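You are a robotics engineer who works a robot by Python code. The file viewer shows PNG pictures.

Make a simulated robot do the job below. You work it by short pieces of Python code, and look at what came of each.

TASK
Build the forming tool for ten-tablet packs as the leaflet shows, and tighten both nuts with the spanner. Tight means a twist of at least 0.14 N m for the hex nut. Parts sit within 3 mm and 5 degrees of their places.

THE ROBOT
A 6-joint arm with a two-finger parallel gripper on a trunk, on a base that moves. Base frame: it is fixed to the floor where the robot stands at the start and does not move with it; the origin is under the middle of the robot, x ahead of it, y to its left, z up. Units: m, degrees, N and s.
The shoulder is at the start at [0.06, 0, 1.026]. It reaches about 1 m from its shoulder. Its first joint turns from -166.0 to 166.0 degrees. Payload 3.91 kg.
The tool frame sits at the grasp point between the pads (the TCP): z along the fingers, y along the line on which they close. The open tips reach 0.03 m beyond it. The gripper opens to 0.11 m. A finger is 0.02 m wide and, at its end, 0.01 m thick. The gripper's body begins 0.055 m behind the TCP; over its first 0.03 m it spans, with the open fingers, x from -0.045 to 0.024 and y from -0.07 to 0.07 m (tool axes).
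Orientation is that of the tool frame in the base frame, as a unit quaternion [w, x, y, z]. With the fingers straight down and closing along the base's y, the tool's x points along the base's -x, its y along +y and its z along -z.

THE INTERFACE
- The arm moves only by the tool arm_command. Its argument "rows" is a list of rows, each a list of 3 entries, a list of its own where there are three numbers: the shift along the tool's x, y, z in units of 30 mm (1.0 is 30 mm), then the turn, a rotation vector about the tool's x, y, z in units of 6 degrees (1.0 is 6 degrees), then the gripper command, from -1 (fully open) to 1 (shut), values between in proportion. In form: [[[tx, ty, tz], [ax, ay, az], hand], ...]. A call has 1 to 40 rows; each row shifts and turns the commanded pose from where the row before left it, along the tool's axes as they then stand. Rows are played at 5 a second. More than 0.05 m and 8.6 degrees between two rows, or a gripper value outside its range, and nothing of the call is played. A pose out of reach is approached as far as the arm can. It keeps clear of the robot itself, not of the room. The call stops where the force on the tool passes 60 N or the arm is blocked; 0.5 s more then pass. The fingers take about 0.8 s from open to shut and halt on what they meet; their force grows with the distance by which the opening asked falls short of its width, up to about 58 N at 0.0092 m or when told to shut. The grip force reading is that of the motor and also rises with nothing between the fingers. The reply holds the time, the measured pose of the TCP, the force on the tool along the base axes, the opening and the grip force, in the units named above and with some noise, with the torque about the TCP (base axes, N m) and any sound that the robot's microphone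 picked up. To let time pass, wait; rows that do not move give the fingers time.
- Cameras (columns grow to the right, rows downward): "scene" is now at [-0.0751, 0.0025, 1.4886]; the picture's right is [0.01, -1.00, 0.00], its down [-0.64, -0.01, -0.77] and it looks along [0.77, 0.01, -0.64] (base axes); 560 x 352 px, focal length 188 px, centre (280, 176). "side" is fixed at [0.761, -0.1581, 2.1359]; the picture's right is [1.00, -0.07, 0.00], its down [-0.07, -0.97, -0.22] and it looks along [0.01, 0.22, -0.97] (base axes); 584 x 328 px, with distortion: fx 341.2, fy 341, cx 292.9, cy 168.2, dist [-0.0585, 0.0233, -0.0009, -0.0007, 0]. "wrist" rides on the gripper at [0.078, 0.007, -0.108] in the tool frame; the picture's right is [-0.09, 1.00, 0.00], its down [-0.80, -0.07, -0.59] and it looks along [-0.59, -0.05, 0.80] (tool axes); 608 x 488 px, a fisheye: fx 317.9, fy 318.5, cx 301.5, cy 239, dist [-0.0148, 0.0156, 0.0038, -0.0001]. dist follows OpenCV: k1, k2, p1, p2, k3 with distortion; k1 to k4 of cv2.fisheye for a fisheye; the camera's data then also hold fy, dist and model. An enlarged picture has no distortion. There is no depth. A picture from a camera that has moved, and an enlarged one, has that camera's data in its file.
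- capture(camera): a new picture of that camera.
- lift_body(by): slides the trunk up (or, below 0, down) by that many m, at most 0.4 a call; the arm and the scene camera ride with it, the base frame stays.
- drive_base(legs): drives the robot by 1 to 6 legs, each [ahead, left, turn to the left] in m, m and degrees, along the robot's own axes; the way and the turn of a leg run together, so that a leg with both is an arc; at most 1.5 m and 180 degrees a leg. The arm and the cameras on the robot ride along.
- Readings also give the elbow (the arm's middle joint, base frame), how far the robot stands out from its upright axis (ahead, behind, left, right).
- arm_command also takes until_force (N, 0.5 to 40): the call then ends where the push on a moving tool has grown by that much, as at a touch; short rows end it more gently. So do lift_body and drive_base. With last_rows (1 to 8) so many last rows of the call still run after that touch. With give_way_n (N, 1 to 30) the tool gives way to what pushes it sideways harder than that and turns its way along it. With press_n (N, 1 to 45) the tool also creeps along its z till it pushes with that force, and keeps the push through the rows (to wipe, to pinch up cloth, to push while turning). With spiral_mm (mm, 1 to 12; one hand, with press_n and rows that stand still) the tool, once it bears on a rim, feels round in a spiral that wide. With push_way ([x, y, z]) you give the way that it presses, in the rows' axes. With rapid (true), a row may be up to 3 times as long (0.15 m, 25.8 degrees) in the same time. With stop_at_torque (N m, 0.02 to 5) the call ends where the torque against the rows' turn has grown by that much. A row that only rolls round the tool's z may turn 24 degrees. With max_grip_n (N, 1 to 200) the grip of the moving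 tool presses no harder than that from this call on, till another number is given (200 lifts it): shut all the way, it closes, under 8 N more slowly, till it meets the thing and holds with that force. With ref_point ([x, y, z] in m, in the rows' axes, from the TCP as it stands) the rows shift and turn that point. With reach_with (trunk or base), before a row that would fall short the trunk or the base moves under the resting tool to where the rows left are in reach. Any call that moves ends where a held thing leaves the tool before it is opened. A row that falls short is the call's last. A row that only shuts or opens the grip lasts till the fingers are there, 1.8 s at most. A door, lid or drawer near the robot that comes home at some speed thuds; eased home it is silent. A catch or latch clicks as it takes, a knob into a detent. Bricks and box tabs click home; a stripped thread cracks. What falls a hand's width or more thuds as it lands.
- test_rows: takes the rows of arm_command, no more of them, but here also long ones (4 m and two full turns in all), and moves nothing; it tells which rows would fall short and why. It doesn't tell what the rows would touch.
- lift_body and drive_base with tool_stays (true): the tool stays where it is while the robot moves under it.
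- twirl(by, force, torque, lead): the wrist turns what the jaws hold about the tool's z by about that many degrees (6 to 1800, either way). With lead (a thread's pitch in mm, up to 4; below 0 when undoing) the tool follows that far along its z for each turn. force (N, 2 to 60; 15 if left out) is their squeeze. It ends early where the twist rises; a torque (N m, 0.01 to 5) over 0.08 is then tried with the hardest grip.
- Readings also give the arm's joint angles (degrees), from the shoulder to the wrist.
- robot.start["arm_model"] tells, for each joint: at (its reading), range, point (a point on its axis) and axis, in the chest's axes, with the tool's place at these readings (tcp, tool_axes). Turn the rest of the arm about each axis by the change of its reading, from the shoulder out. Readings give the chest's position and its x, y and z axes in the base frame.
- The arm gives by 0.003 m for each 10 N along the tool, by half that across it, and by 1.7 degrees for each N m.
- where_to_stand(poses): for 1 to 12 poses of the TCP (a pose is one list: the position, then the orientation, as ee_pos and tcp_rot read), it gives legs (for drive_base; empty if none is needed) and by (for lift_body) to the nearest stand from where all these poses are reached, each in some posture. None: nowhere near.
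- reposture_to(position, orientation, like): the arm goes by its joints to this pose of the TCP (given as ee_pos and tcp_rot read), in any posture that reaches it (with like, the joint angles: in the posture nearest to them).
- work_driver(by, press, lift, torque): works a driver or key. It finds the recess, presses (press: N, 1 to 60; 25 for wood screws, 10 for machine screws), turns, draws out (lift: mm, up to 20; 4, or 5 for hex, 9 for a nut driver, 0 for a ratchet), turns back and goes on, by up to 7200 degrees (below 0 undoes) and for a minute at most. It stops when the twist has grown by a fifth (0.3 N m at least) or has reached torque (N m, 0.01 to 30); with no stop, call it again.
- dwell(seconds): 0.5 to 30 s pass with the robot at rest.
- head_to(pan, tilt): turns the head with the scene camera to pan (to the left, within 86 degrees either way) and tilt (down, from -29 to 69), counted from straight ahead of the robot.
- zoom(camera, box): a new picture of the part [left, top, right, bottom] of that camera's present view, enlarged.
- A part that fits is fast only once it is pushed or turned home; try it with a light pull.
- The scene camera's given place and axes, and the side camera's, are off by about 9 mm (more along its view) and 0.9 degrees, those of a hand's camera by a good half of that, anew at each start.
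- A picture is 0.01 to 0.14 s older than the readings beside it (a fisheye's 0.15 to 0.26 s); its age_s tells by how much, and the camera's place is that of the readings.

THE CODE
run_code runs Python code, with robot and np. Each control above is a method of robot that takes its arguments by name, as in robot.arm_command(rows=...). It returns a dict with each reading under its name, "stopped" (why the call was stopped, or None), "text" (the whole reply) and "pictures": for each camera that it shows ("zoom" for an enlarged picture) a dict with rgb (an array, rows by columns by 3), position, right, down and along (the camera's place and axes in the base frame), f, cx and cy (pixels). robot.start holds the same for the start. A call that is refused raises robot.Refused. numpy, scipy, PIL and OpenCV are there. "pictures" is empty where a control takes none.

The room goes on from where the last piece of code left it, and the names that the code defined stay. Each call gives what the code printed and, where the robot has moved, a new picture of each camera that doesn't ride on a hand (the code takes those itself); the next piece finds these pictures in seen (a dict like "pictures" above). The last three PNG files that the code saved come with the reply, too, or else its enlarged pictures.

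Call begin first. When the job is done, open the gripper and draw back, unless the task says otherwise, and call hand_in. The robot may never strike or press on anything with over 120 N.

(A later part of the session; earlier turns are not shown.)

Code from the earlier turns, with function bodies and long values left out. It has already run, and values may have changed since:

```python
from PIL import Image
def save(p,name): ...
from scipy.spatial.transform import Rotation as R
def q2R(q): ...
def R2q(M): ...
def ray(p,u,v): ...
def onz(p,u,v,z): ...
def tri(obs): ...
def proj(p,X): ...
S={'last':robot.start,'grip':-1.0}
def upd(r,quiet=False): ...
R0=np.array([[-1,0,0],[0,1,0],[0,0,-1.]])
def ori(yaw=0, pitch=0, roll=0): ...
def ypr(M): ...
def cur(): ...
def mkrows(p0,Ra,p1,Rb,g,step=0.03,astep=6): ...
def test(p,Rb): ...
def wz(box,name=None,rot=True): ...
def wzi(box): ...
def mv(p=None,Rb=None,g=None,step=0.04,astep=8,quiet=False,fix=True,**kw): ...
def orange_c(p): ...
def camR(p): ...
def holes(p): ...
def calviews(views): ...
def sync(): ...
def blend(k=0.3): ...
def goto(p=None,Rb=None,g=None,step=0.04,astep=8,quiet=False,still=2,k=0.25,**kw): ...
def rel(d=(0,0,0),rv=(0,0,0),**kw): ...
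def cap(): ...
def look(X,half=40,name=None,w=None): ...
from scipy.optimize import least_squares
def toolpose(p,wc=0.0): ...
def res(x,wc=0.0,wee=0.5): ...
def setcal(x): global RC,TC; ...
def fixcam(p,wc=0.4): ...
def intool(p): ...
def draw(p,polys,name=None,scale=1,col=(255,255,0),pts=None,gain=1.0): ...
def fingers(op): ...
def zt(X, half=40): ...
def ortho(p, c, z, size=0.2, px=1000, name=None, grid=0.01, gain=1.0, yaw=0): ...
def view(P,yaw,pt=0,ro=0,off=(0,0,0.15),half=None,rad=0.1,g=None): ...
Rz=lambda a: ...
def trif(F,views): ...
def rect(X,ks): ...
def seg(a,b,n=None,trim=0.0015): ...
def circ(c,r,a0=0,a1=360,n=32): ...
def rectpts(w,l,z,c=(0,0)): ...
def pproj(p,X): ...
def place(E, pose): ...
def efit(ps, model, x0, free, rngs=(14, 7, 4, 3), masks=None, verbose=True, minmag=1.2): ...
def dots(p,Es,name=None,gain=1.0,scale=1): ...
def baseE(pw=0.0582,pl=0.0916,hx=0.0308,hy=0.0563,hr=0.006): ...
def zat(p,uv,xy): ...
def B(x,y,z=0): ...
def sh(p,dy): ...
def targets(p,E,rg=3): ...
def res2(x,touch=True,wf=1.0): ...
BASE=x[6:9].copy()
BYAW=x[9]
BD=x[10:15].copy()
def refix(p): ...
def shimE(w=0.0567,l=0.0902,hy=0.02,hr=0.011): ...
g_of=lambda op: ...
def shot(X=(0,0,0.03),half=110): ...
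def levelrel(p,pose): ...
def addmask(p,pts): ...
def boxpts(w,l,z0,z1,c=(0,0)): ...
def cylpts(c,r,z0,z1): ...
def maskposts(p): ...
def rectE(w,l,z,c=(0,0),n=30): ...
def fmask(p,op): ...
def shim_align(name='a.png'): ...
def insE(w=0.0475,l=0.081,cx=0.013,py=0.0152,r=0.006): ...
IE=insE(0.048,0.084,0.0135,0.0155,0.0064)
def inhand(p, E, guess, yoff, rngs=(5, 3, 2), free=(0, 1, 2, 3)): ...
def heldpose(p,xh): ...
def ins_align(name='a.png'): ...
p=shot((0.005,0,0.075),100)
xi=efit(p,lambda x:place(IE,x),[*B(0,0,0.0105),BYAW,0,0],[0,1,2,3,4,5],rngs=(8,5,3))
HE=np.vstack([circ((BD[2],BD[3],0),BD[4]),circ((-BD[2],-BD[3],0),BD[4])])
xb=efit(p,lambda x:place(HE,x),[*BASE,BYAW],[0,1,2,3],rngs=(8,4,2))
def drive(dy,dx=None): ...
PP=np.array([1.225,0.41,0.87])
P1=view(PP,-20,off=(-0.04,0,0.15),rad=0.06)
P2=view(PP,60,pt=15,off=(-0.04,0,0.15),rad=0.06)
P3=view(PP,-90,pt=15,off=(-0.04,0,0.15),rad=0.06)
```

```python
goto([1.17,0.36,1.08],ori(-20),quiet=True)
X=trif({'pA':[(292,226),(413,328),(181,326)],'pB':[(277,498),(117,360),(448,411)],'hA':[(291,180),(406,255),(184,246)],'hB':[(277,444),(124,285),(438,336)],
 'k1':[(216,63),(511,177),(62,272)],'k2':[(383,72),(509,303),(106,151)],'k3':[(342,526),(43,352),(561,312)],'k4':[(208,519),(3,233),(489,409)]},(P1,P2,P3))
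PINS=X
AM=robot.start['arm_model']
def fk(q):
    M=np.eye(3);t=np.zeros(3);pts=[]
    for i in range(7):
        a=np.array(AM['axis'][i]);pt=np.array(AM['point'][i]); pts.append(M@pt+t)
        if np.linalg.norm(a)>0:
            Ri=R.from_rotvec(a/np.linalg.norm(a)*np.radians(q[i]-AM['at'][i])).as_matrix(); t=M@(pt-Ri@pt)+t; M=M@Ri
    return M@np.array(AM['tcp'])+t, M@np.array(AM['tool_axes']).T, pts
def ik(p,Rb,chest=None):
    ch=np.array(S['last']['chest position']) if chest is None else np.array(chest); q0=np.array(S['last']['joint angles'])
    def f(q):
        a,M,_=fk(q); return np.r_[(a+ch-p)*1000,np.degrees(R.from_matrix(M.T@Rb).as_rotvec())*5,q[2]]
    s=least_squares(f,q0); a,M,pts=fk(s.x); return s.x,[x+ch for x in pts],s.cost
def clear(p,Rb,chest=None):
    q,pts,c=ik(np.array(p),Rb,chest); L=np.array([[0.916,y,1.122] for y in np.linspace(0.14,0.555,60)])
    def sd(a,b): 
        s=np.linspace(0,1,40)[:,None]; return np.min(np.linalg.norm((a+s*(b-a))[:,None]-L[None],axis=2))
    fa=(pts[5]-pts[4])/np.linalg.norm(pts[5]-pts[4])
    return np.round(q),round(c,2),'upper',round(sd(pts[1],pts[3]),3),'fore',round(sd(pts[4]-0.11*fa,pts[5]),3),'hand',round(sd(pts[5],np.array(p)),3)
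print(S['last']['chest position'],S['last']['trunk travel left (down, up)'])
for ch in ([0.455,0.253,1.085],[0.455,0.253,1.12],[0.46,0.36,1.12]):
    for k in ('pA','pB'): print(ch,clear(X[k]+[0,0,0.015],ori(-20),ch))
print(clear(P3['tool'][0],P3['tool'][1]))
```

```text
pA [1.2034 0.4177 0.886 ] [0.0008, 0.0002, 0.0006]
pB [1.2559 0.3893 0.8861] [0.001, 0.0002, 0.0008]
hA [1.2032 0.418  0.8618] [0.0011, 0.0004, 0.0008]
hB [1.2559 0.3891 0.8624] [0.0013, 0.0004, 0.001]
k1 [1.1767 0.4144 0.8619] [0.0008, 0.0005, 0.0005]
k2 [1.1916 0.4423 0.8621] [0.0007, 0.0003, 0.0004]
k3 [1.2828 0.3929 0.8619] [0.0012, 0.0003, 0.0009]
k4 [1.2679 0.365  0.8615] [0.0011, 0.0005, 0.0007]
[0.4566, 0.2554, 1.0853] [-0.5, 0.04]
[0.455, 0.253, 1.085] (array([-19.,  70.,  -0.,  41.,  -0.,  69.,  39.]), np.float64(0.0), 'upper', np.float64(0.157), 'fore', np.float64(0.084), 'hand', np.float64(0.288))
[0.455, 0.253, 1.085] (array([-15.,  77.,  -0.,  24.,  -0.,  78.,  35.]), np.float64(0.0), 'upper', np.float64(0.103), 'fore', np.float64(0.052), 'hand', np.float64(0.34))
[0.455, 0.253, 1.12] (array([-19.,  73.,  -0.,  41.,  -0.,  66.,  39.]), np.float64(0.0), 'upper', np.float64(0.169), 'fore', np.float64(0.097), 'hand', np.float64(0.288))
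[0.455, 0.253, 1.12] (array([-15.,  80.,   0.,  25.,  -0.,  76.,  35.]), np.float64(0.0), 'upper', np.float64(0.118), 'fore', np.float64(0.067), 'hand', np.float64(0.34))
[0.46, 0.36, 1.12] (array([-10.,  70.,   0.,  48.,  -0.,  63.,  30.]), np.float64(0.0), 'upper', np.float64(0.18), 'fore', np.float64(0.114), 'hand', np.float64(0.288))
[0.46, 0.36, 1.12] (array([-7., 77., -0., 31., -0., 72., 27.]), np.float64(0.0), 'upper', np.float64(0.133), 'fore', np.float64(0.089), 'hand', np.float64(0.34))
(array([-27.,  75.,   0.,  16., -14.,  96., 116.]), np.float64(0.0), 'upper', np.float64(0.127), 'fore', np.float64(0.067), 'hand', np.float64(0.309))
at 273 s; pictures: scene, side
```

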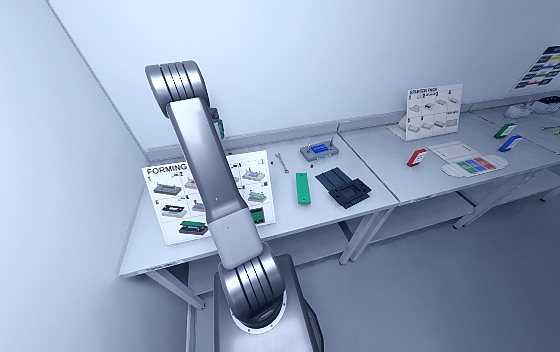

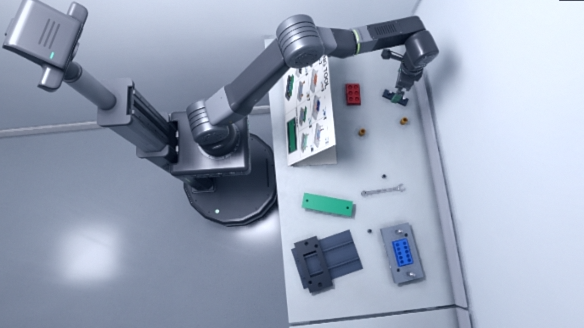

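```python
upd(robot.lift_body(by=0.038)); sync()
drive(0.11,0.008)
print(S['last']['chest position'])
print(clear(PINS['pA']+[0,0,0.018],ori(-28)),clear(PINS['pB']+[0,0,0.018],ori(-28)))
def pinE(r=0.0048): return circ((0,0,0),r,n=28)
def over(P,yaw,h,g=None):
    goto(np.array(P)+[0,0,h],ori(yaw),g=g,quiet=True)
over(PINS['pA'],-28,0.10,g_of(0.035)); over(PINS['pA'],-28,0.045)
p=shot((0,0,0.045),45)
x=efit(p,lambda x:place(pinE(x[4]),x[:4]),[*PINS['pA'],0,0.0048],[0,1,4],rngs=(12,6,3)); dots(p,[place(pinE(x[4]),x[:4])],'a.png'); print(levelrel(p,x))
```

```text
t 274.2 pos [1.1712, 0.3614, 1.1167] ypr [-20.1  -0.    0.2] F [-0.6, 0.2, 1.0] M [0.02, 0.0, 0.0] open 0.1099 gf 0.2 stop None
t 275.7 pos [1.1808, 0.467, 1.1171] ypr [-20.5   0.2   0.3] F [0.3, 0.4, 0.1] M [0.01, -0.02, -0.02] open 0.1099 gf 0.0 stop None
[0.4625, 0.367, -0.0]
[0.4651, 0.3656, 1.1211]
(array([-10.,  69.,  -0.,  49.,  -0.,  62.,  38.]), np.float64(0.0), 'upper', np.float64(0.184), 'fore', np.float64(0.12), 'hand', np.float64(0.288)) (array([-7., 76., -0., 33., -0., 71., 35.]), np.float64(0.0), 'upper', np.float64(0.139), 'fore', np.float64(0.097), 'hand', np.float64(0.34))
fit [1.2039 0.4178 0.886  0.     0.0049] n 28 med px 1.07 inl 0.64
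(array([-0.0009,  0.0019,  0.0459]), np.float64(28.219165177067396))
at 279 s; pictures: scene, side, a.png
```

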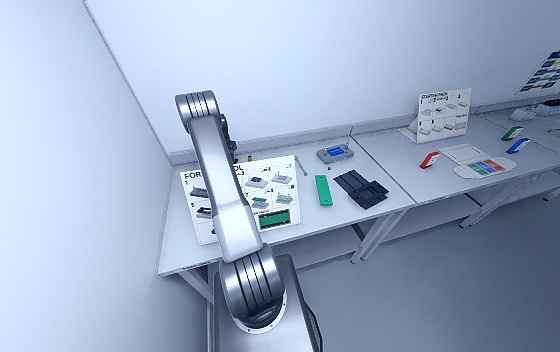

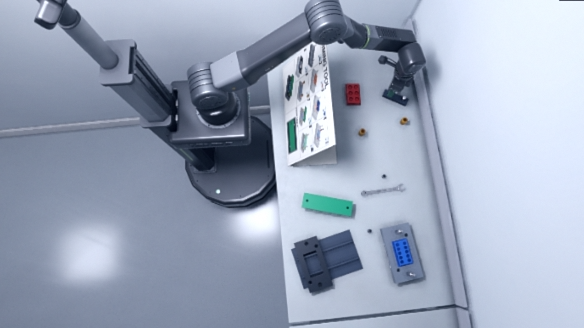

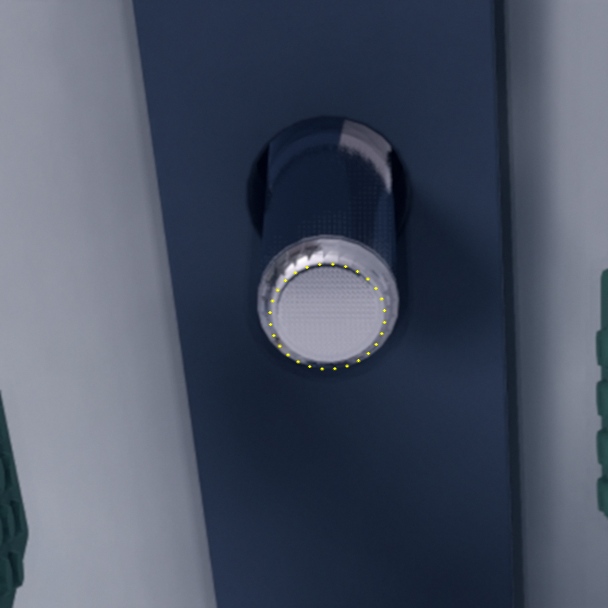

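```python
def pinE(r=0.0045,ro=0.006,dz=-0.0018): return np.vstack([circ((0,0,0),r,n=28),circ((0,0,dz),ro,n=28)])
x=efit(p,lambda x:place(pinE(*x[4:]),x[:4]),[1.2039,0.4178,0.886,0,0.0045,0.006,-0.0018],[0,1,4,5,6],rngs=(5,3)); PD=x[4:].copy(); PE=pinE(*PD)
a=dots(p,[place(PE,x[:4])])
d=x[:3]-p['tool'][0]
rel((d[0],d[1],0),quiet=True); rel((0,0,d[2]+0.0185),step=0.008)
p=shot((0,0,0.025),45)
x=efit(p,lambda x:place(PE,x),x[:4],[0,1,2],rngs=(10,6,3)); print(levelrel(p,x))
Image.fromarray(np.hstack([a,dots(p,[place(PE,x)])])).save('a.png')
```

```text
fit [ 1.2037  0.418   0.886   0.      0.0046  0.006  -0.0017] n 56 med px 0.26 inl 0.86
t 281.5 pos [1.2045, 0.4169, 0.9041] ypr [-28.1  -0.1  -0. ] F [0.2, -0.3, -0.3] M [-0.02, -0.03, 0.02] open 0.035 gf 0.0 stop None
    ['mean force: [0.23, 0.26, -0.13]', "joints allow a turn about the tool's z of: [130.0, -210.0]"]
fit [1.2016 0.4197 0.8899 0.    ] n 56 med px 0.66 inl 0.7
(array([0.0034, 0.0004, 0.0139]), np.float64(28.03193559711491))
at 282 s; pictures: scene, side, a.png
```

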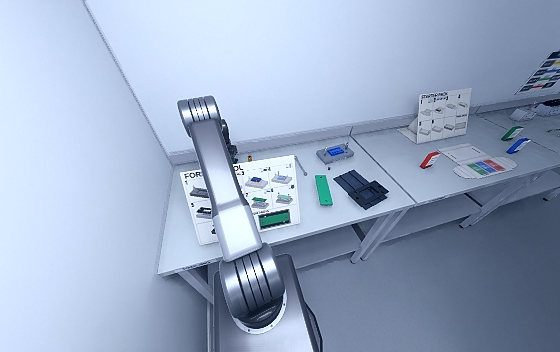

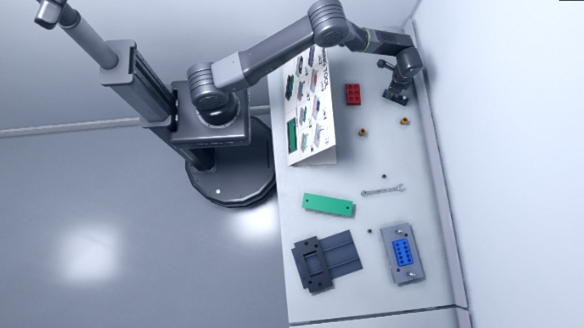

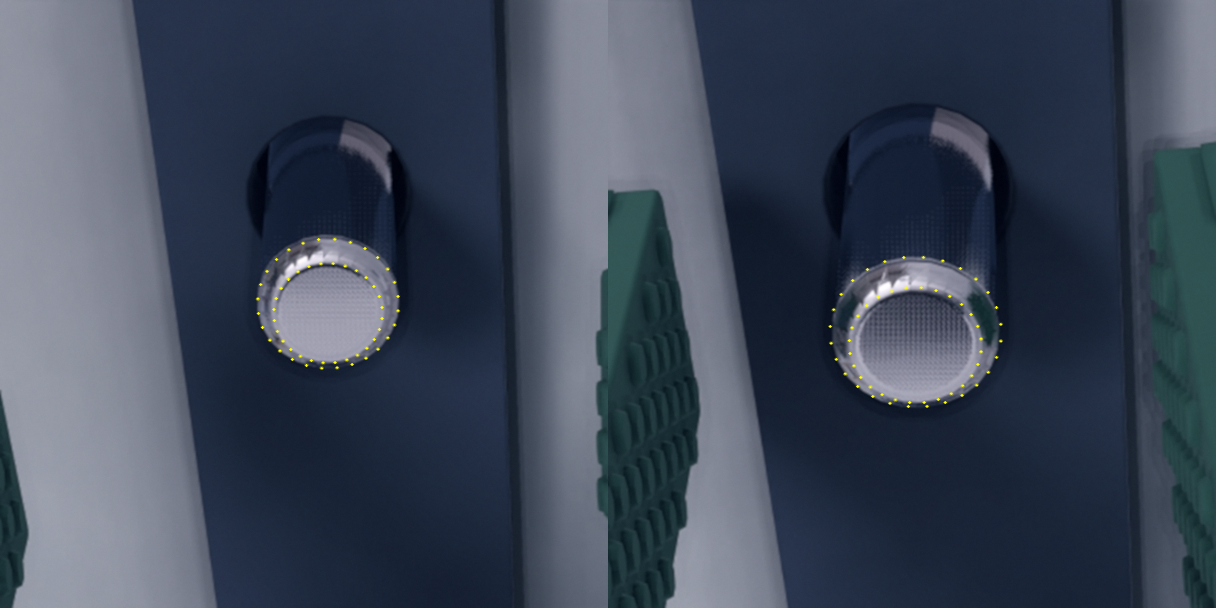

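```python
x=efit(p,lambda x:place(PE,x),[1.2037,0.418,0.886,0],[0,1],rngs=(10,6,3)); ph,_=levelrel(p,x); print(ph)
goto(g=g_of(0.018),still=3,quiet=True)
goto(g=1,still=8,max_grip_n=25)
r=rel((0,0,0.016),step=0.003,until_force=6)
r=rel((0,0,0.03),step=0.01)
p=shot((0,0,0.035),45)
def pinside(L=0.035,r=0.006): return np.vstack([PE,circ((0,0,-L+0.0017),r,n=28)])
xh,q=inhand(p,PE,ph,0,rngs=(10,6,3),free=(0,1)); dots(q,[place(pinside(),xh)],'a.png')
```

```text
fit [1.2036 0.4183 0.886  0.    ] n 56 med px 0.55 inl 0.75
[0.001  0.0001 0.0178]
t 285.7 pos [1.204, 0.4173, 0.9048] ypr [-28.1   0.1  -0.2] F [0.9, -0.1, -0.5] M [0.01, -0.01, 0.03] open 0.0107 gf 24.6 stop None
    ['mean force: [-0.01, 0.01, 0.08]', "joints allow a turn about the tool's z of: [130.0, -210.0]"]
t 287.5 pos [1.2045, 0.4174, 0.92] ypr [-28.1   0.1  -0.2] F [0.3, -0.1, -1.1] M [0.01, 0.0, -0.02] open 0.0107 gf 24.3 stop None
    ['mean force: [-0.02, 0.18, -0.24]', "joints allow a turn about the tool's z of: [130.0, -210.0]"]
t 289.0 pos [1.2046, 0.4192, 0.9493] ypr [-28.1   0.1  -0.2] F [0.2, 0.6, 0.7] M [0.03, 0.0, 0.01] open 0.0107 gf 24.6 stop None
    ['mean force: [0.1, 0.06, -0.17]', "joints allow a turn about the tool's z of: [130.0, -210.0]"]
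fit [-0.0007 -0.0001 -0.0178  0.      0.      0.    ] n 27 med px 0.49 inl 0.81
at 289 s; pictures: scene, side, a.png
```

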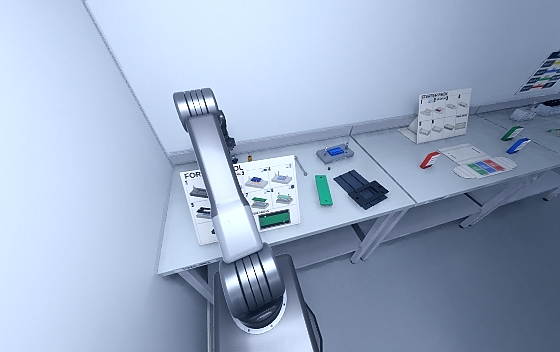

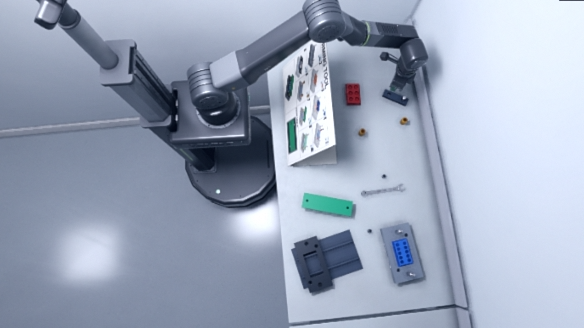

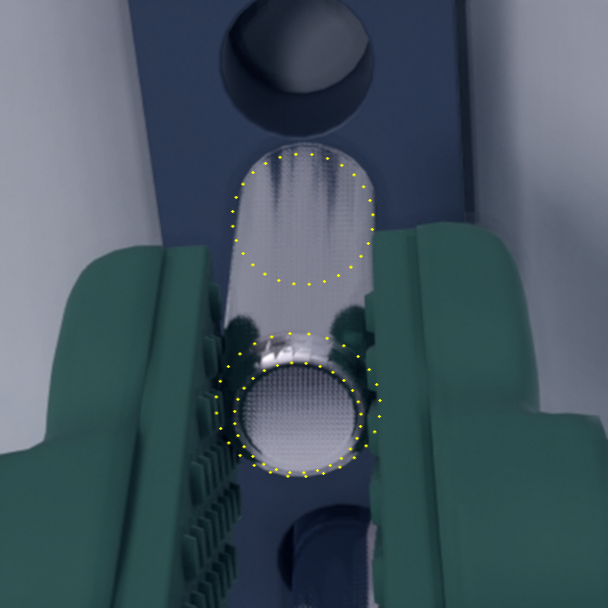

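```python
goto([1.17,0.39,1.1],ori(-28),step=0.03,quiet=True)
def drive(y1,x1=0.462):
    x,y,h=S['last']['robot x, y, heading']
    v=Rz(-h)@np.array([x1-x,y1-y,0])
    r=upd(robot.drive_base(legs=[[float(v[0]),float(v[1]),float(-h)]])); print(r['robot x, y, heading']); upd(robot.dwell(seconds=0.5),True); sync()
drive(-0.10)
H1=B(-BD[2],-BD[3]); H2=B(BD[2],BD[3])
goto(H1+[0,0,0.14],ori(BYAW-115),quiet=True)
goto(H1+[0,0,0.0178+0.036+0.012],step=0.02)
def pin_align(sg,name='a.png',L=0.036):
    p=shot((0.012,0,0.06),75); xs_=heldpose(p,xh)
    addmask(p,place(cylpts((0,0),0.0065,-L,0),xs_)[:,:3]); maskposts(p)
    M=np.vstack([HE,HE,IE+[-0.0004,0.0001,0.0098,0,0,0]])
    xb=efit(p,lambda x:place(M,x),[*BASE,BYAW],[0,1,2,3],rngs=(14,8,4,2))
    h=xb[:3]+Rz(xb[3])@np.array([sg*BD[2],sg*BD[3],0])
    dots(p,[place(pinside(L),xs_),place(M,xb)],name,scale=1.5)
    t,Rt=p['tool']; bot=t+Rt@(R0.T@xh[:3]+[0,0,L]); d=h-bot; print('hole-pin',d*1000); return d
d=pin_align(-1)
```

```text
t 293.6 pos [1.1713, -0.0629, 1.1] ypr [-27.8   0.1   0.2] F [0.5, 0.4, -0.3] M [-0.03, -0.03, 0.01] open 0.0106 gf 24.8 stop None
[0.4674, -0.093, 0.1]
t 299.1 pos [1.146, -0.2705, 0.9464] ypr [-106.7    0.1    0.1] F [0.4, -0.7, -0.1] M [0.0, 0.01, -0.03] open 0.0106 gf 25.1 stop None
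    ['mean force: [-0.05, -0.2, -0.44]', "joints allow a turn about the tool's z of: [70.0, -270.0]"]
fit [ 1.1688 -0.208   0.881   8.4119] n 163 med px 0.39 inl 0.99
hole-pin [  0.1852   0.9013 -11.7593]
at 299 s; pictures: scene, side, a.png
```

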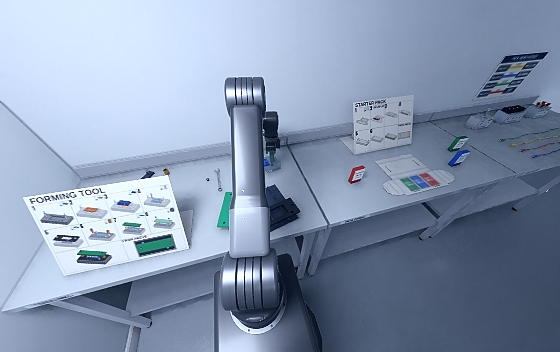

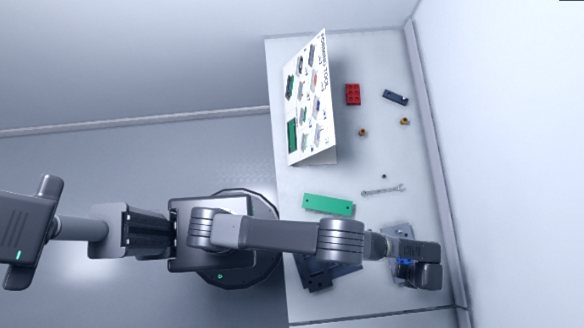

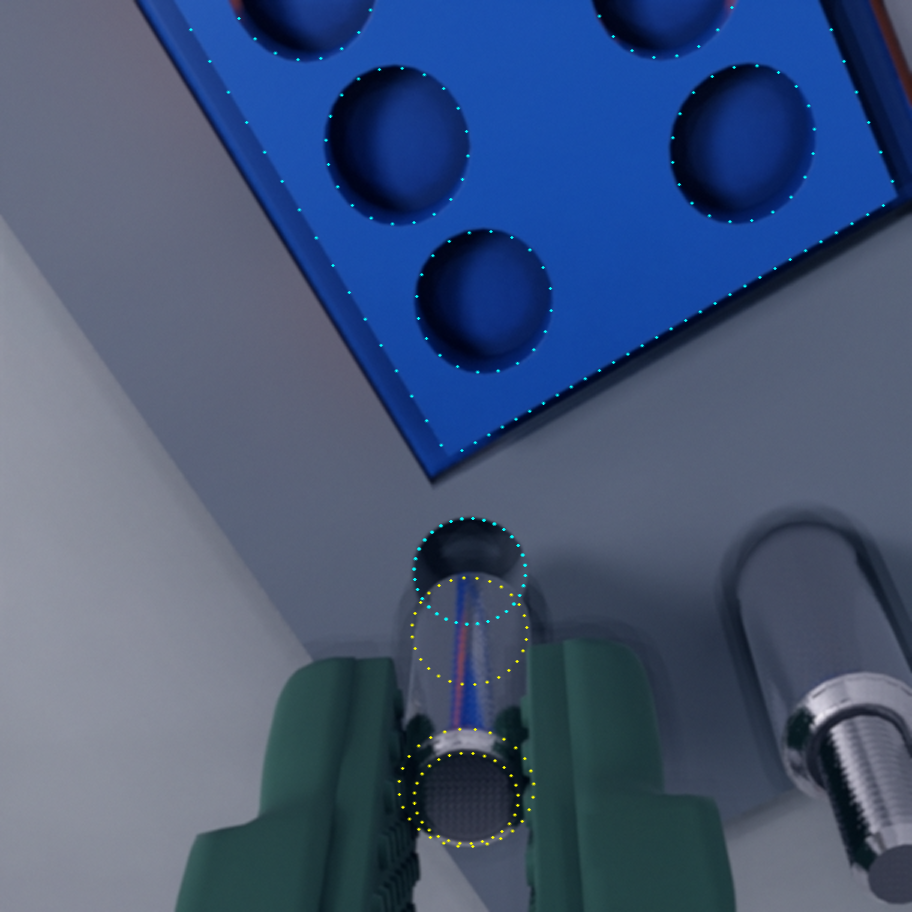

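```python
rel((0.0002,0.0007,-0.008),step=0.004,quiet=True)
for i in range(3):
    d=pin_align(-1,'a.png')
    if np.abs(d[:2]).max()<0.0005: break
    rel((d[0]*0.8,d[1]*0.8,0),quiet=True)
z0=S['last']['ee_pos'][2]
r=rel((0,0,-0.024),step=0.0015,still=0,until_force=6)
print('went',z0-r['ee_pos'][2])
d=pin_align(-1,'b.png')
```

```text
fit [ 1.1683 -0.2092  0.881   8.3448] n 133 med px 0.36 inl 1.0
hole-pin [-0.5866 -0.9258 -4.3312]
fit [ 1.1683 -0.2096  0.8804  8.424 ] n 149 med px 0.45 inl 0.96
hole-pin [ 0.6263 -0.9514 -4.6106]
fit [ 1.1679 -0.2098  0.8797  8.3281] n 152 med px 0.37 inl 1.0
hole-pin [-0.4762 -0.1699 -4.7279]
t 305.4 pos [1.1469, -0.2706, 0.9223] ypr [-106.7    0.1    0.1] F [0.2, -1.6, 0.1] M [-0.08, -0.05, 0.03] open 0.0106 gf 24.5 stop stopped in row 16: the force on the tool changed by as much as was asked; the commanded pose now lies on the row's line, as far along as the tool got
    ["joints allow a turn about the tool's z of: [70.0, -270.0]", "stopped in row 16: the force on the tool changed by as much as was asked; the commanded pose now lies on the row's line, as far along as the tool got"]
went 0.01539999999999997
fit [ 1.1692 -0.2092  0.8803  8.3523] n 132 med px 0.52 inl 0.93
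hole-pin [-0.0903  0.2068 11.9527]
at 305 s; pictures: scene, side, a.png, b.png
```

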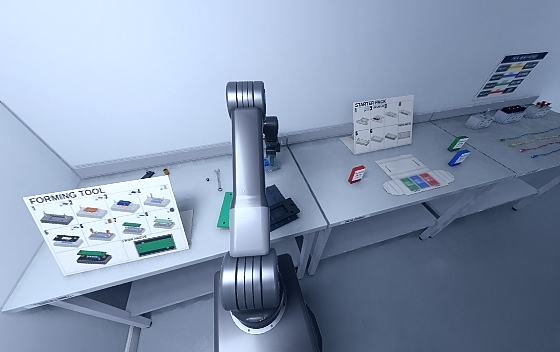

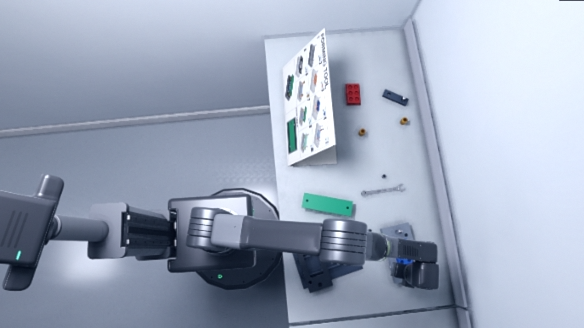

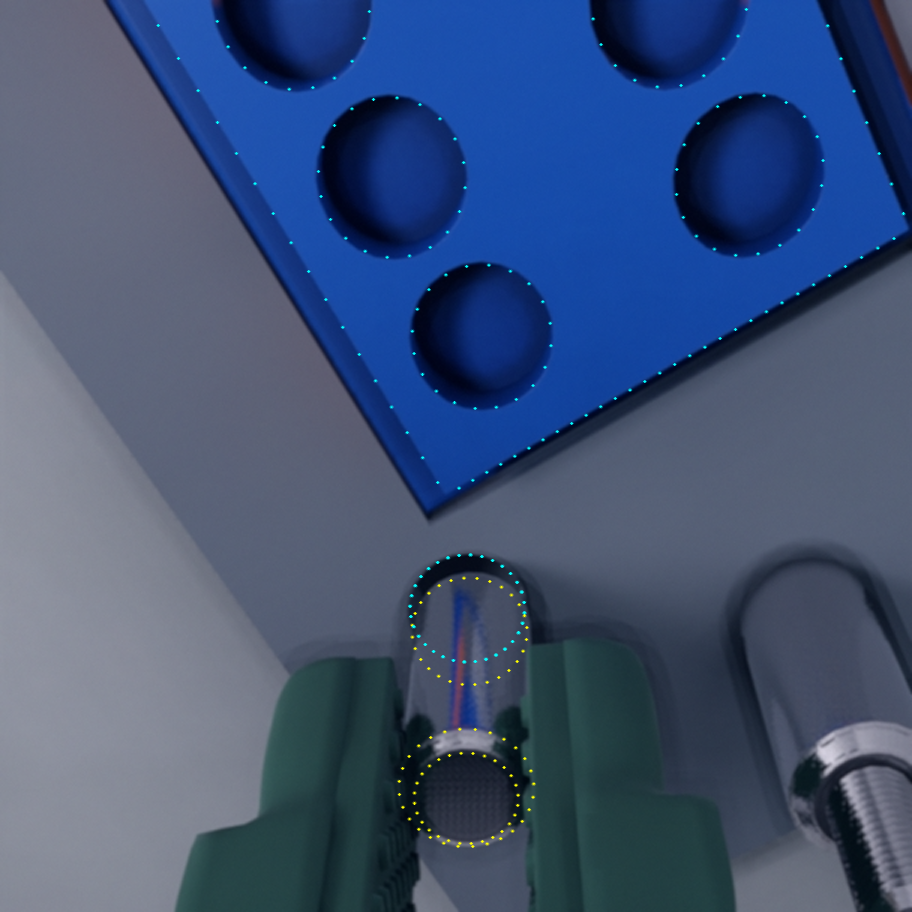

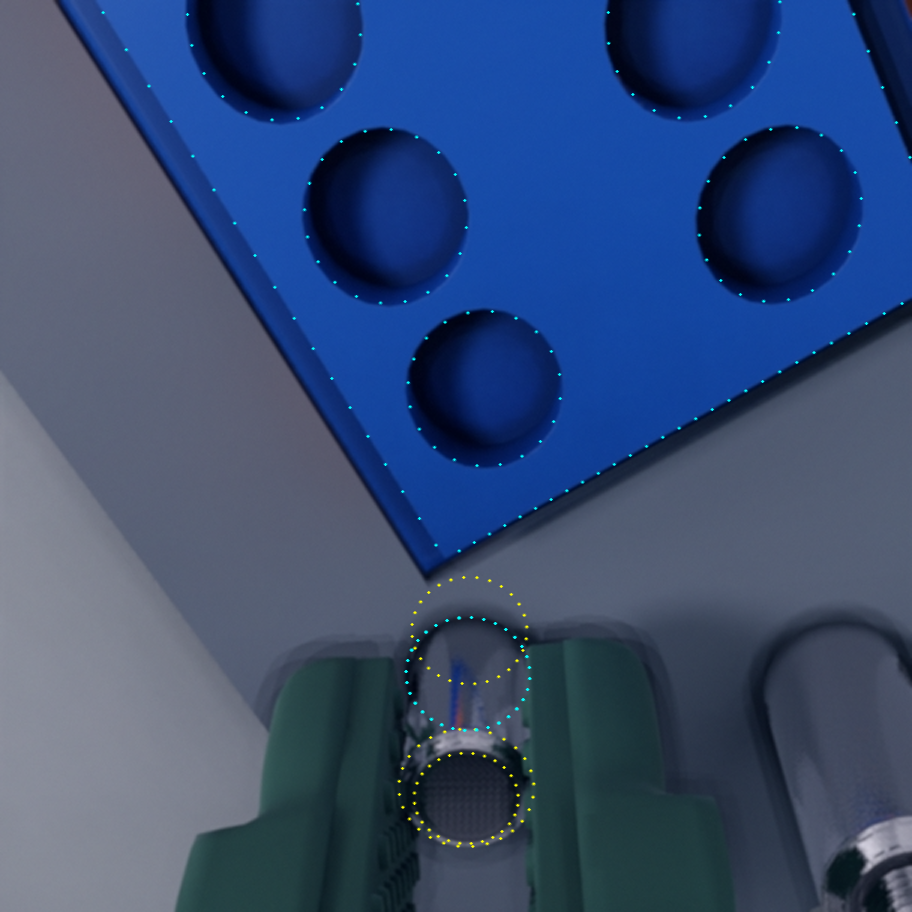

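```python
goto(g=g_of(0.019),still=5)
p=shot((0.012,0,0.06),75); save(p,'a.png')
rel((0,0,0.05),step=0.015,quiet=True)
goto(g=-1,still=3,quiet=True)
p=shot((0.0,0,0.075),70); save(p,'b.png'); PV1=p
```

```text
t 306.9 pos [1.1456, -0.2696, 0.9221] ypr [-106.7    0.2    0. ] F [-0.3, 0.7, 0.1] M [0.01, 0.03, 0.01] open 0.0184 gf 0.0 stop None
    ['mean force: [0.16, -0.53, -0.09]', "joints allow a turn about the tool's z of: [70.0, -270.0]"]
at 310 s; pictures: scene, side, a.png, b.png
```

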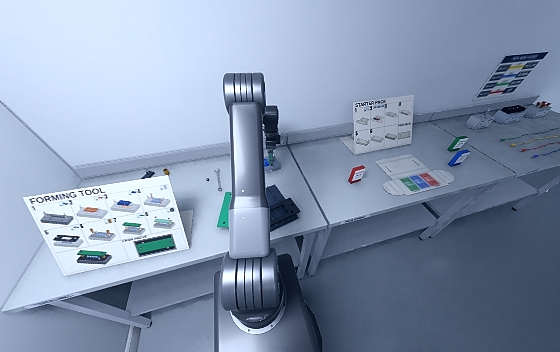

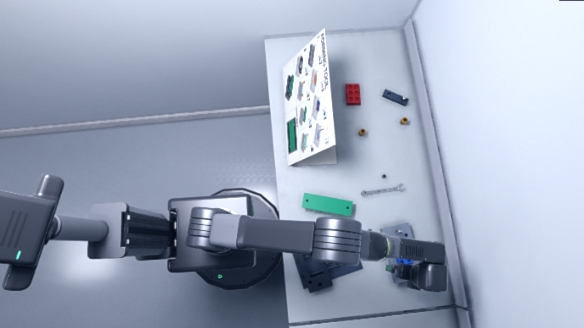

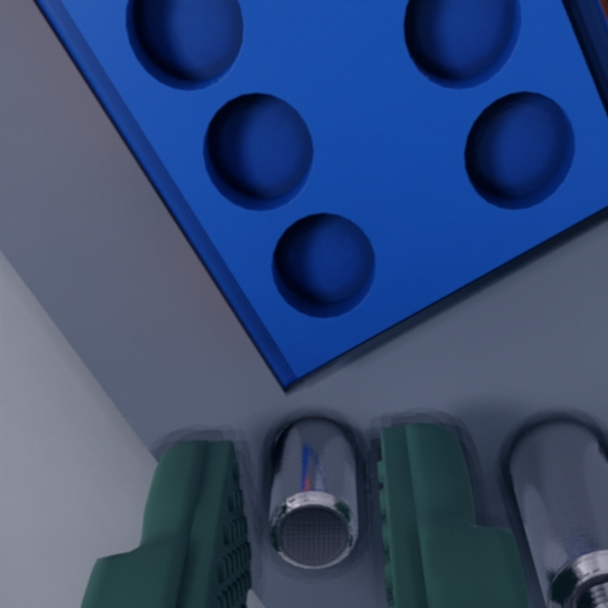

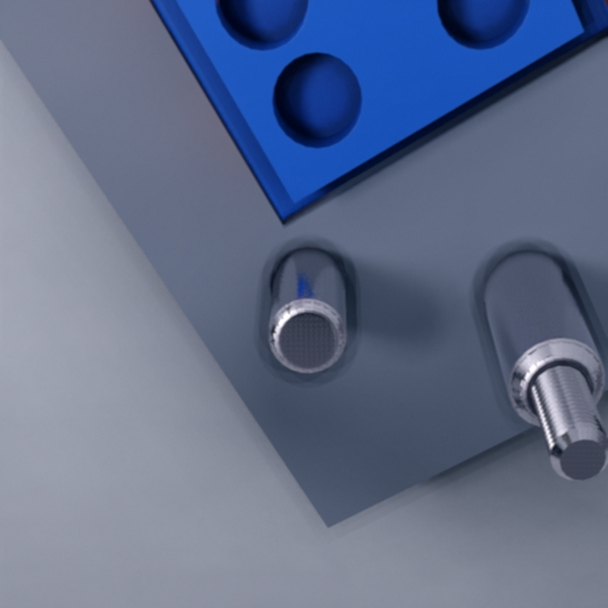

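```python
goto(H1+[0,0,0.2],quiet=True)
goto([1.17,-0.07,1.1],ori(-28),quiet=True)
drive(0.367,0.465)
print(clear(PINS['pB']+[0,0,0.018],ori(-28)))
over(PINS['pB'],-28,0.10,g_of(0.035)); over(PINS['pB'],-28,0.045)
p=shot((0,0,0.045),45)
x=efit(p,lambda x:place(PE,x),[*PINS['pB'],0],[0,1],rngs=(25,12,6,3)); a=dots(p,[place(PE,x)]); print(levelrel(p,x))
d=x[:3]-p['tool'][0]
if np.abs(d[:2]).max()<0.004:
    rel((d[0],d[1],0),quiet=True); rel((0,0,d[2]+0.0185),step=0.008)
    p=shot((0,0,0.025),45)
    x=efit(p,lambda x:place(PE,x),x[:4],[0,1],rngs=(20,10,6,3)); print(levelrel(p,x))
Image.fromarray(np.hstack([a,dots(p,[place(PE,x)])])).save('a.png')
```

```text
t 317.8 pos [1.1664, 0.3807, 1.0993] ypr [-28.2  -0.1   0.1] F [-0.3, 0.0, 0.4] M [0.02, 0.01, -0.01] open 0.1101 gf 0.1 stop None
[0.4634, 0.3643, -0.2]
(array([-7., 76.,  0., 33., -0., 71., 35.]), np.float64(0.0), 'upper', np.float64(0.138), 'fore', np.float64(0.095), 'hand', np.float64(0.34))
fit [1.2559 0.3897 0.8861 0.    ] n 56 med px 0.43 inl 0.86
(array([ 0.0011, -0.0003,  0.0455]), np.float64(27.959631772497602))
t 324.1 pos [1.2544, 0.3904, 0.9038] ypr [-27.8   0.1  -0.1] F [-0.8, 0.4, -0.2] M [0.02, -0.04, -0.02] open 0.035 gf 0.0 stop None
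    ['mean force: [0.21, 0.1, -0.19]', "joints allow a turn about the tool's z of: [130.0, -200.0]"]
fit [1.2565 0.3895 0.8861 0.    ] n 56 med px 0.79 inl 0.77
(array([-0.0018,  0.0004,  0.0178]), np.float64(27.909140656697332))
at 324 s; pictures: scene, side, a.png
```

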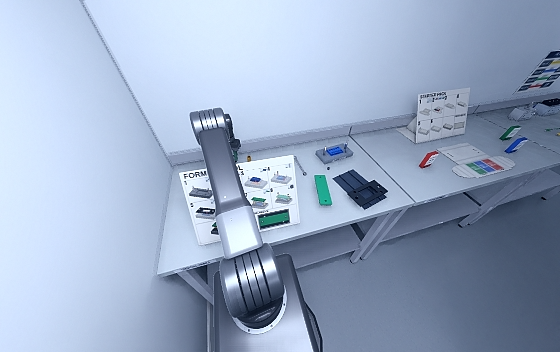

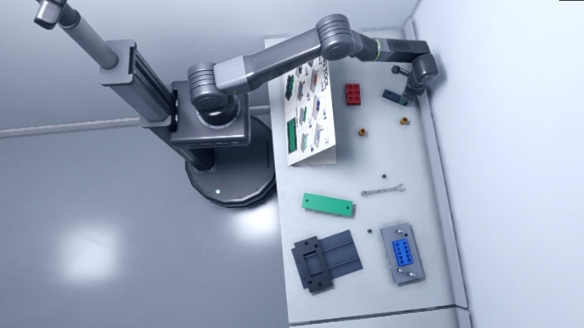

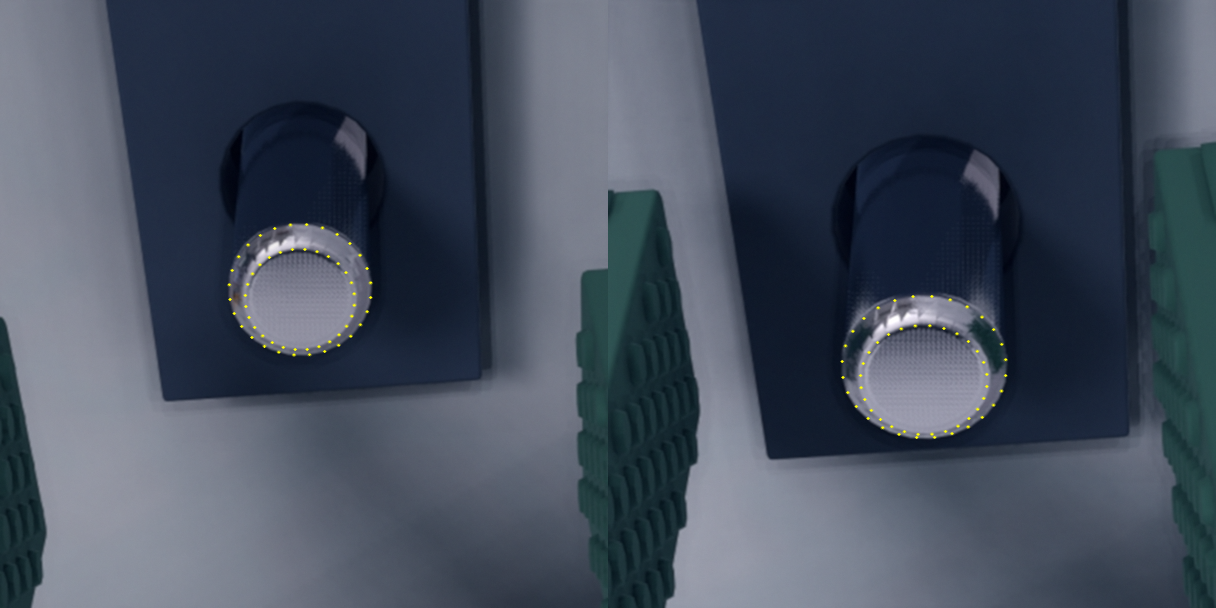

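```python
ph,_=levelrel(p,x)
goto(g=g_of(0.018),still=3,quiet=True)
goto(g=1,still=8,max_grip_n=25)
r=rel((0,0,0.016),step=0.003,until_force=6)
r=rel((0,0,0.03),step=0.01)
p=shot((0,0,0.035),45)
xh,q=inhand(p,PE,ph,0,rngs=(10,6,3),free=(0,1)); dots(q,[place(pinside(0.036),xh)],'b.png')
goto([1.17,0.39,1.1],ori(-28),step=0.03,quiet=True)
drive(-0.10)
goto(H2+[0,0,0.16],ori(BYAW+65),quiet=True)
goto(H2+[0,0,0.0178+0.036+0.012],step=0.02)
d=pin_align(1)
```

```text
t 328.5 pos [1.256, 0.3896, 0.9039] ypr [-27.9   0.2  -0.2] F [0.9, 0.2, 0.5] M [-0.02, 0.03, 0.01] open 0.0105 gf 25.2 stop None
    ['mean force: [0.01, -0.15, 0.03]', "joints allow a turn about the tool's z of: [130.0, -200.0]"]
t 330.3 pos [1.254, 0.3901, 0.9199] ypr [-27.9   0.2  -0.2] F [-0.5, -0.3, -0.9] M [0.01, 0.0, -0.01] open 0.0105 gf 25.4 stop None
    ['mean force: [-0.03, -0.02, -0.43]', "joints allow a turn about the tool's z of: [130.0, -200.0]"]
t 331.6 pos [1.254, 0.3913, 0.9516] ypr [-27.9   0.2  -0.2] F [-0.6, -0.5, -0.3] M [-0.03, 0.0, 0.03] open 0.0105 gf 24.5 stop None
    ['mean force: [-0.1, 0.05, -0.28]', "joints allow a turn about the tool's z of: [130.0, -200.0]"]
fit [ 0.0013 -0.0001 -0.0178  0.      0.      0.    ] n 26 med px 0.62 inl 0.92
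t 336.4 pos [1.1693, -0.0744, 1.1006] ypr [-27.7   0.1  -0.2] F [-0.2, 0.6, -0.7] M [0.02, -0.01, -0.02] open 0.0105 gf 25.2 stop None
[0.4636, -0.1016, -0.1]
t 341.8 pos [1.1897, -0.1501, 0.9458] ypr [73.2 -0.1  0.1] F [-0.6, -0.5, 0.3] M [0.01, -0.01, 0.03] open 0.0105 gf 25.5 stop None
    ['mean force: [0.14, -0.03, -1.03]', "joints allow a turn about the tool's z of: [240.0, -100.0]"]
fit [ 1.168  -0.2096  0.8807  8.4614] n 169 med px 0.62 inl 0.92
hole-pin [ -0.5735  -0.4541 -11.8971]
at 342 s; pictures: scene, side, b.png, a.png
```

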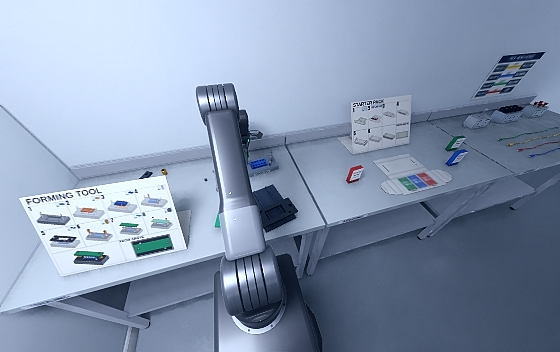

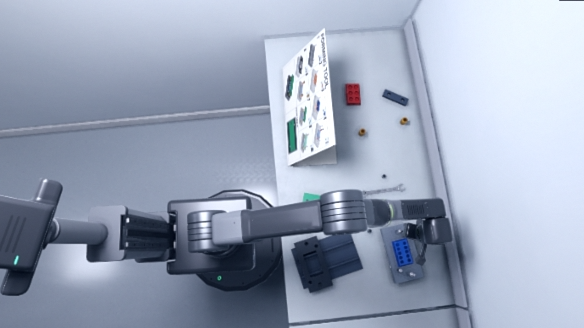

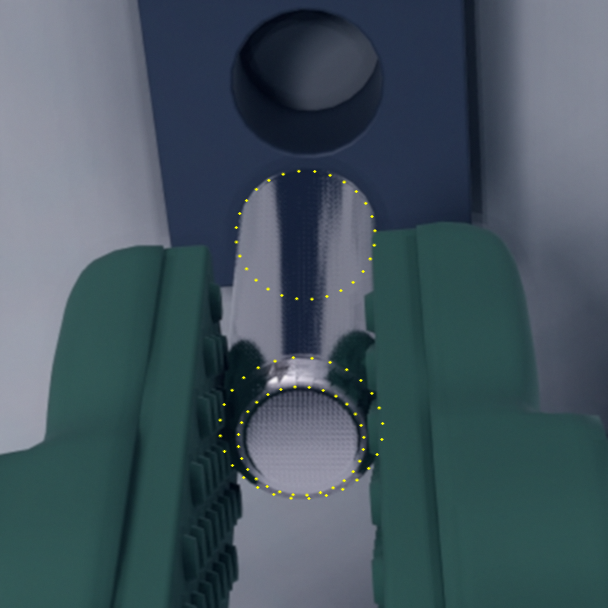

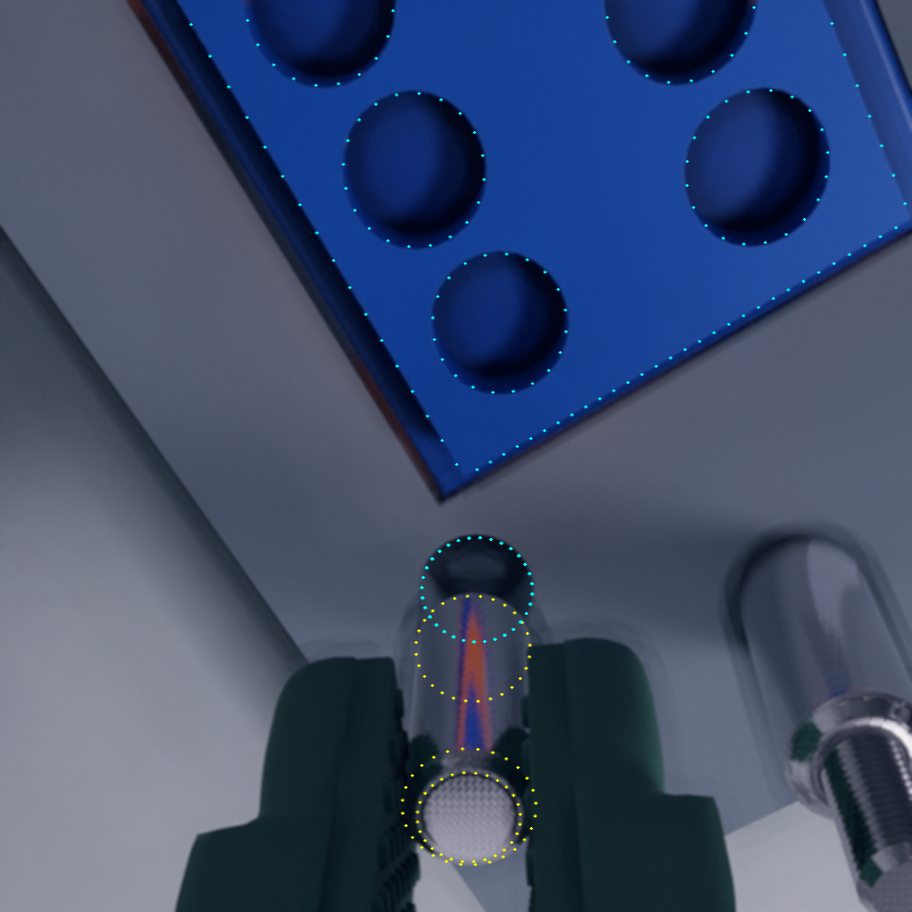

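```python
rel((-0.0004,-0.0004,-0.008),step=0.004,quiet=True)
for i in range(4):
    d=pin_align(1,'a.png')
    if np.abs(d[:2]).max()<0.0006: break
    rel((d[0]*0.6,d[1]*0.6,0),quiet=True)
z0=S['last']['ee_pos'][2]
r=rel((0,0,-0.022),step=0.0015,still=0,until_force=6)
d=pin_align(1,'a.png')
if d[2]>0.010:
    goto(g=g_of(0.019),still=5)
    rel((0,0,0.05),step=0.015,quiet=True)
    goto(g=-1,still=3,quiet=True)
    p=shot((0.0,0,0.075),70); save(p,'b.png')
```

```text
fit [ 1.1682 -0.2088  0.8807  8.3398] n 159 med px 0.72 inl 0.87
hole-pin [ 0.8463 -0.2253 -4.4672]
fit [ 1.1686 -0.2088  0.8799  8.4629] n 158 med px 0.72 inl 0.9
hole-pin [-0.2194 -0.3151 -4.6259]
t 347.0 pos [1.1902, -0.149, 0.9222] ypr [73.2 -0.1  0.1] F [0.5, -0.8, 0.1] M [-0.02, 0.01, 0.02] open 0.0105 gf 25.6 stop stopped in row 14: the force on the tool changed by as much as was asked; the commanded pose now lies on the row's line, as far along as the tool got
    ["joints allow a turn about the tool's z of: [240.0, -100.0]", "stopped in row 14: the force on the tool changed by as much as was asked; the commanded pose now lies on the row's line, as far along as the tool got"]
fit [ 1.1682 -0.2085  0.8804  8.5068] n 133 med px 0.44 inl 0.87
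hole-pin [-0.0738 -0.0626 11.813 ]
t 348.5 pos [1.1903, -0.1488, 0.9224] ypr [73.2 -0.1  0.1] F [-0.1, 0.0, 0.3] M [0.04, -0.01, -0.04] open 0.0188 gf 0.1 stop None
    ['mean force: [0.39, -0.28, -0.08]', "joints allow a turn about the tool's z of: [240.0, -100.0]"]
at 352 s; pictures: scene, side, a.png, b.png
```

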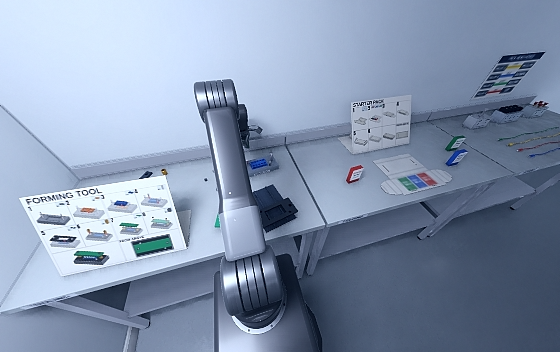

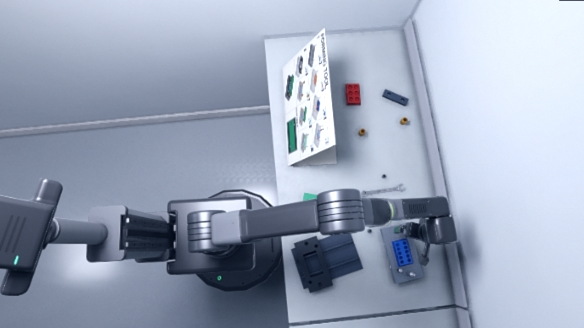

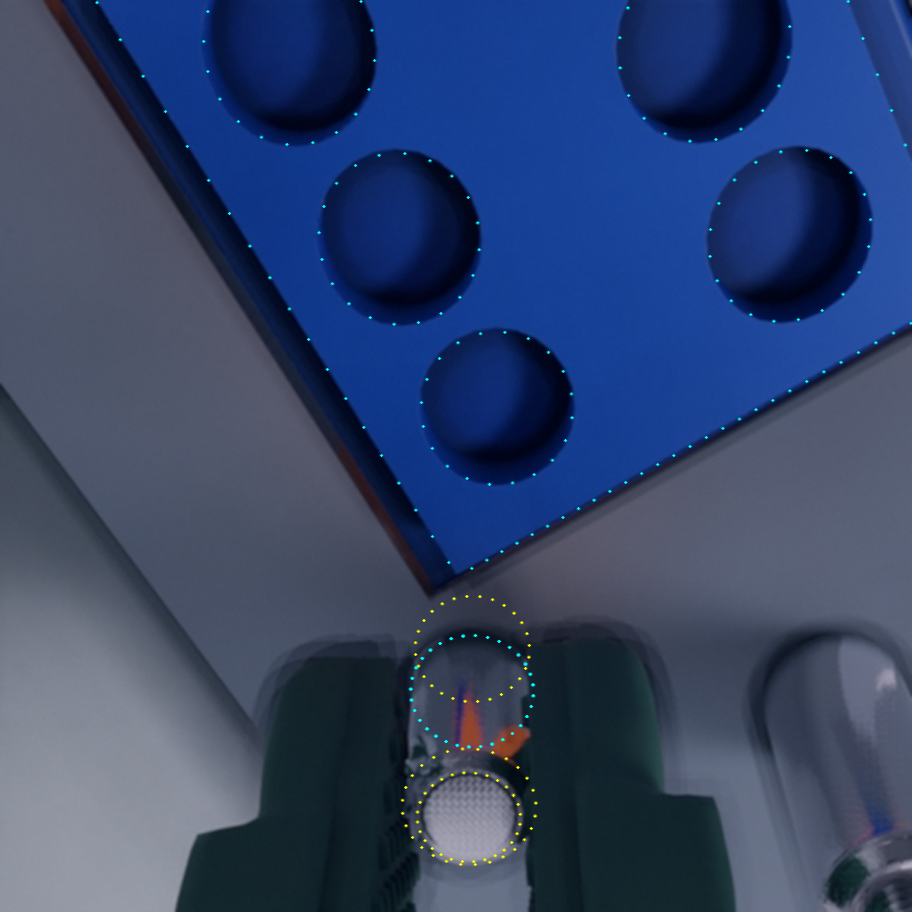

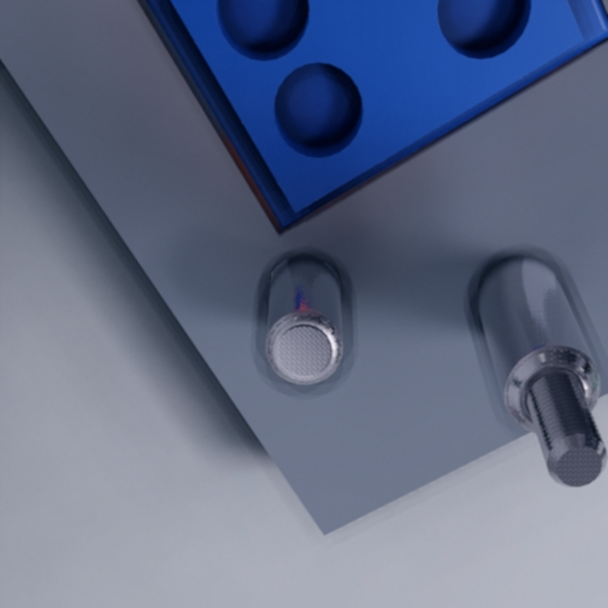

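```python
goto(H2+[0,0,0.17],quiet=True)
PK=np.array([0.85,-0.24,0.875])
goto([1.0,-0.2,1.07],ori(20),quiet=True)
K1=view(PK,-75,off=(-0.05,0,0.18),rad=0.11); save(K1,'a.png')
K2=view(PK,105,off=(-0.05,0,0.18),rad=0.11); save(K2,'b.png')
K3=view(PK,150,pt=15,off=(-0.05,0,0.18),rad=0.11); save(K3,'c.png')
```

```text
at 366 s; pictures: scene, side, a.png, b.png, c.png
```

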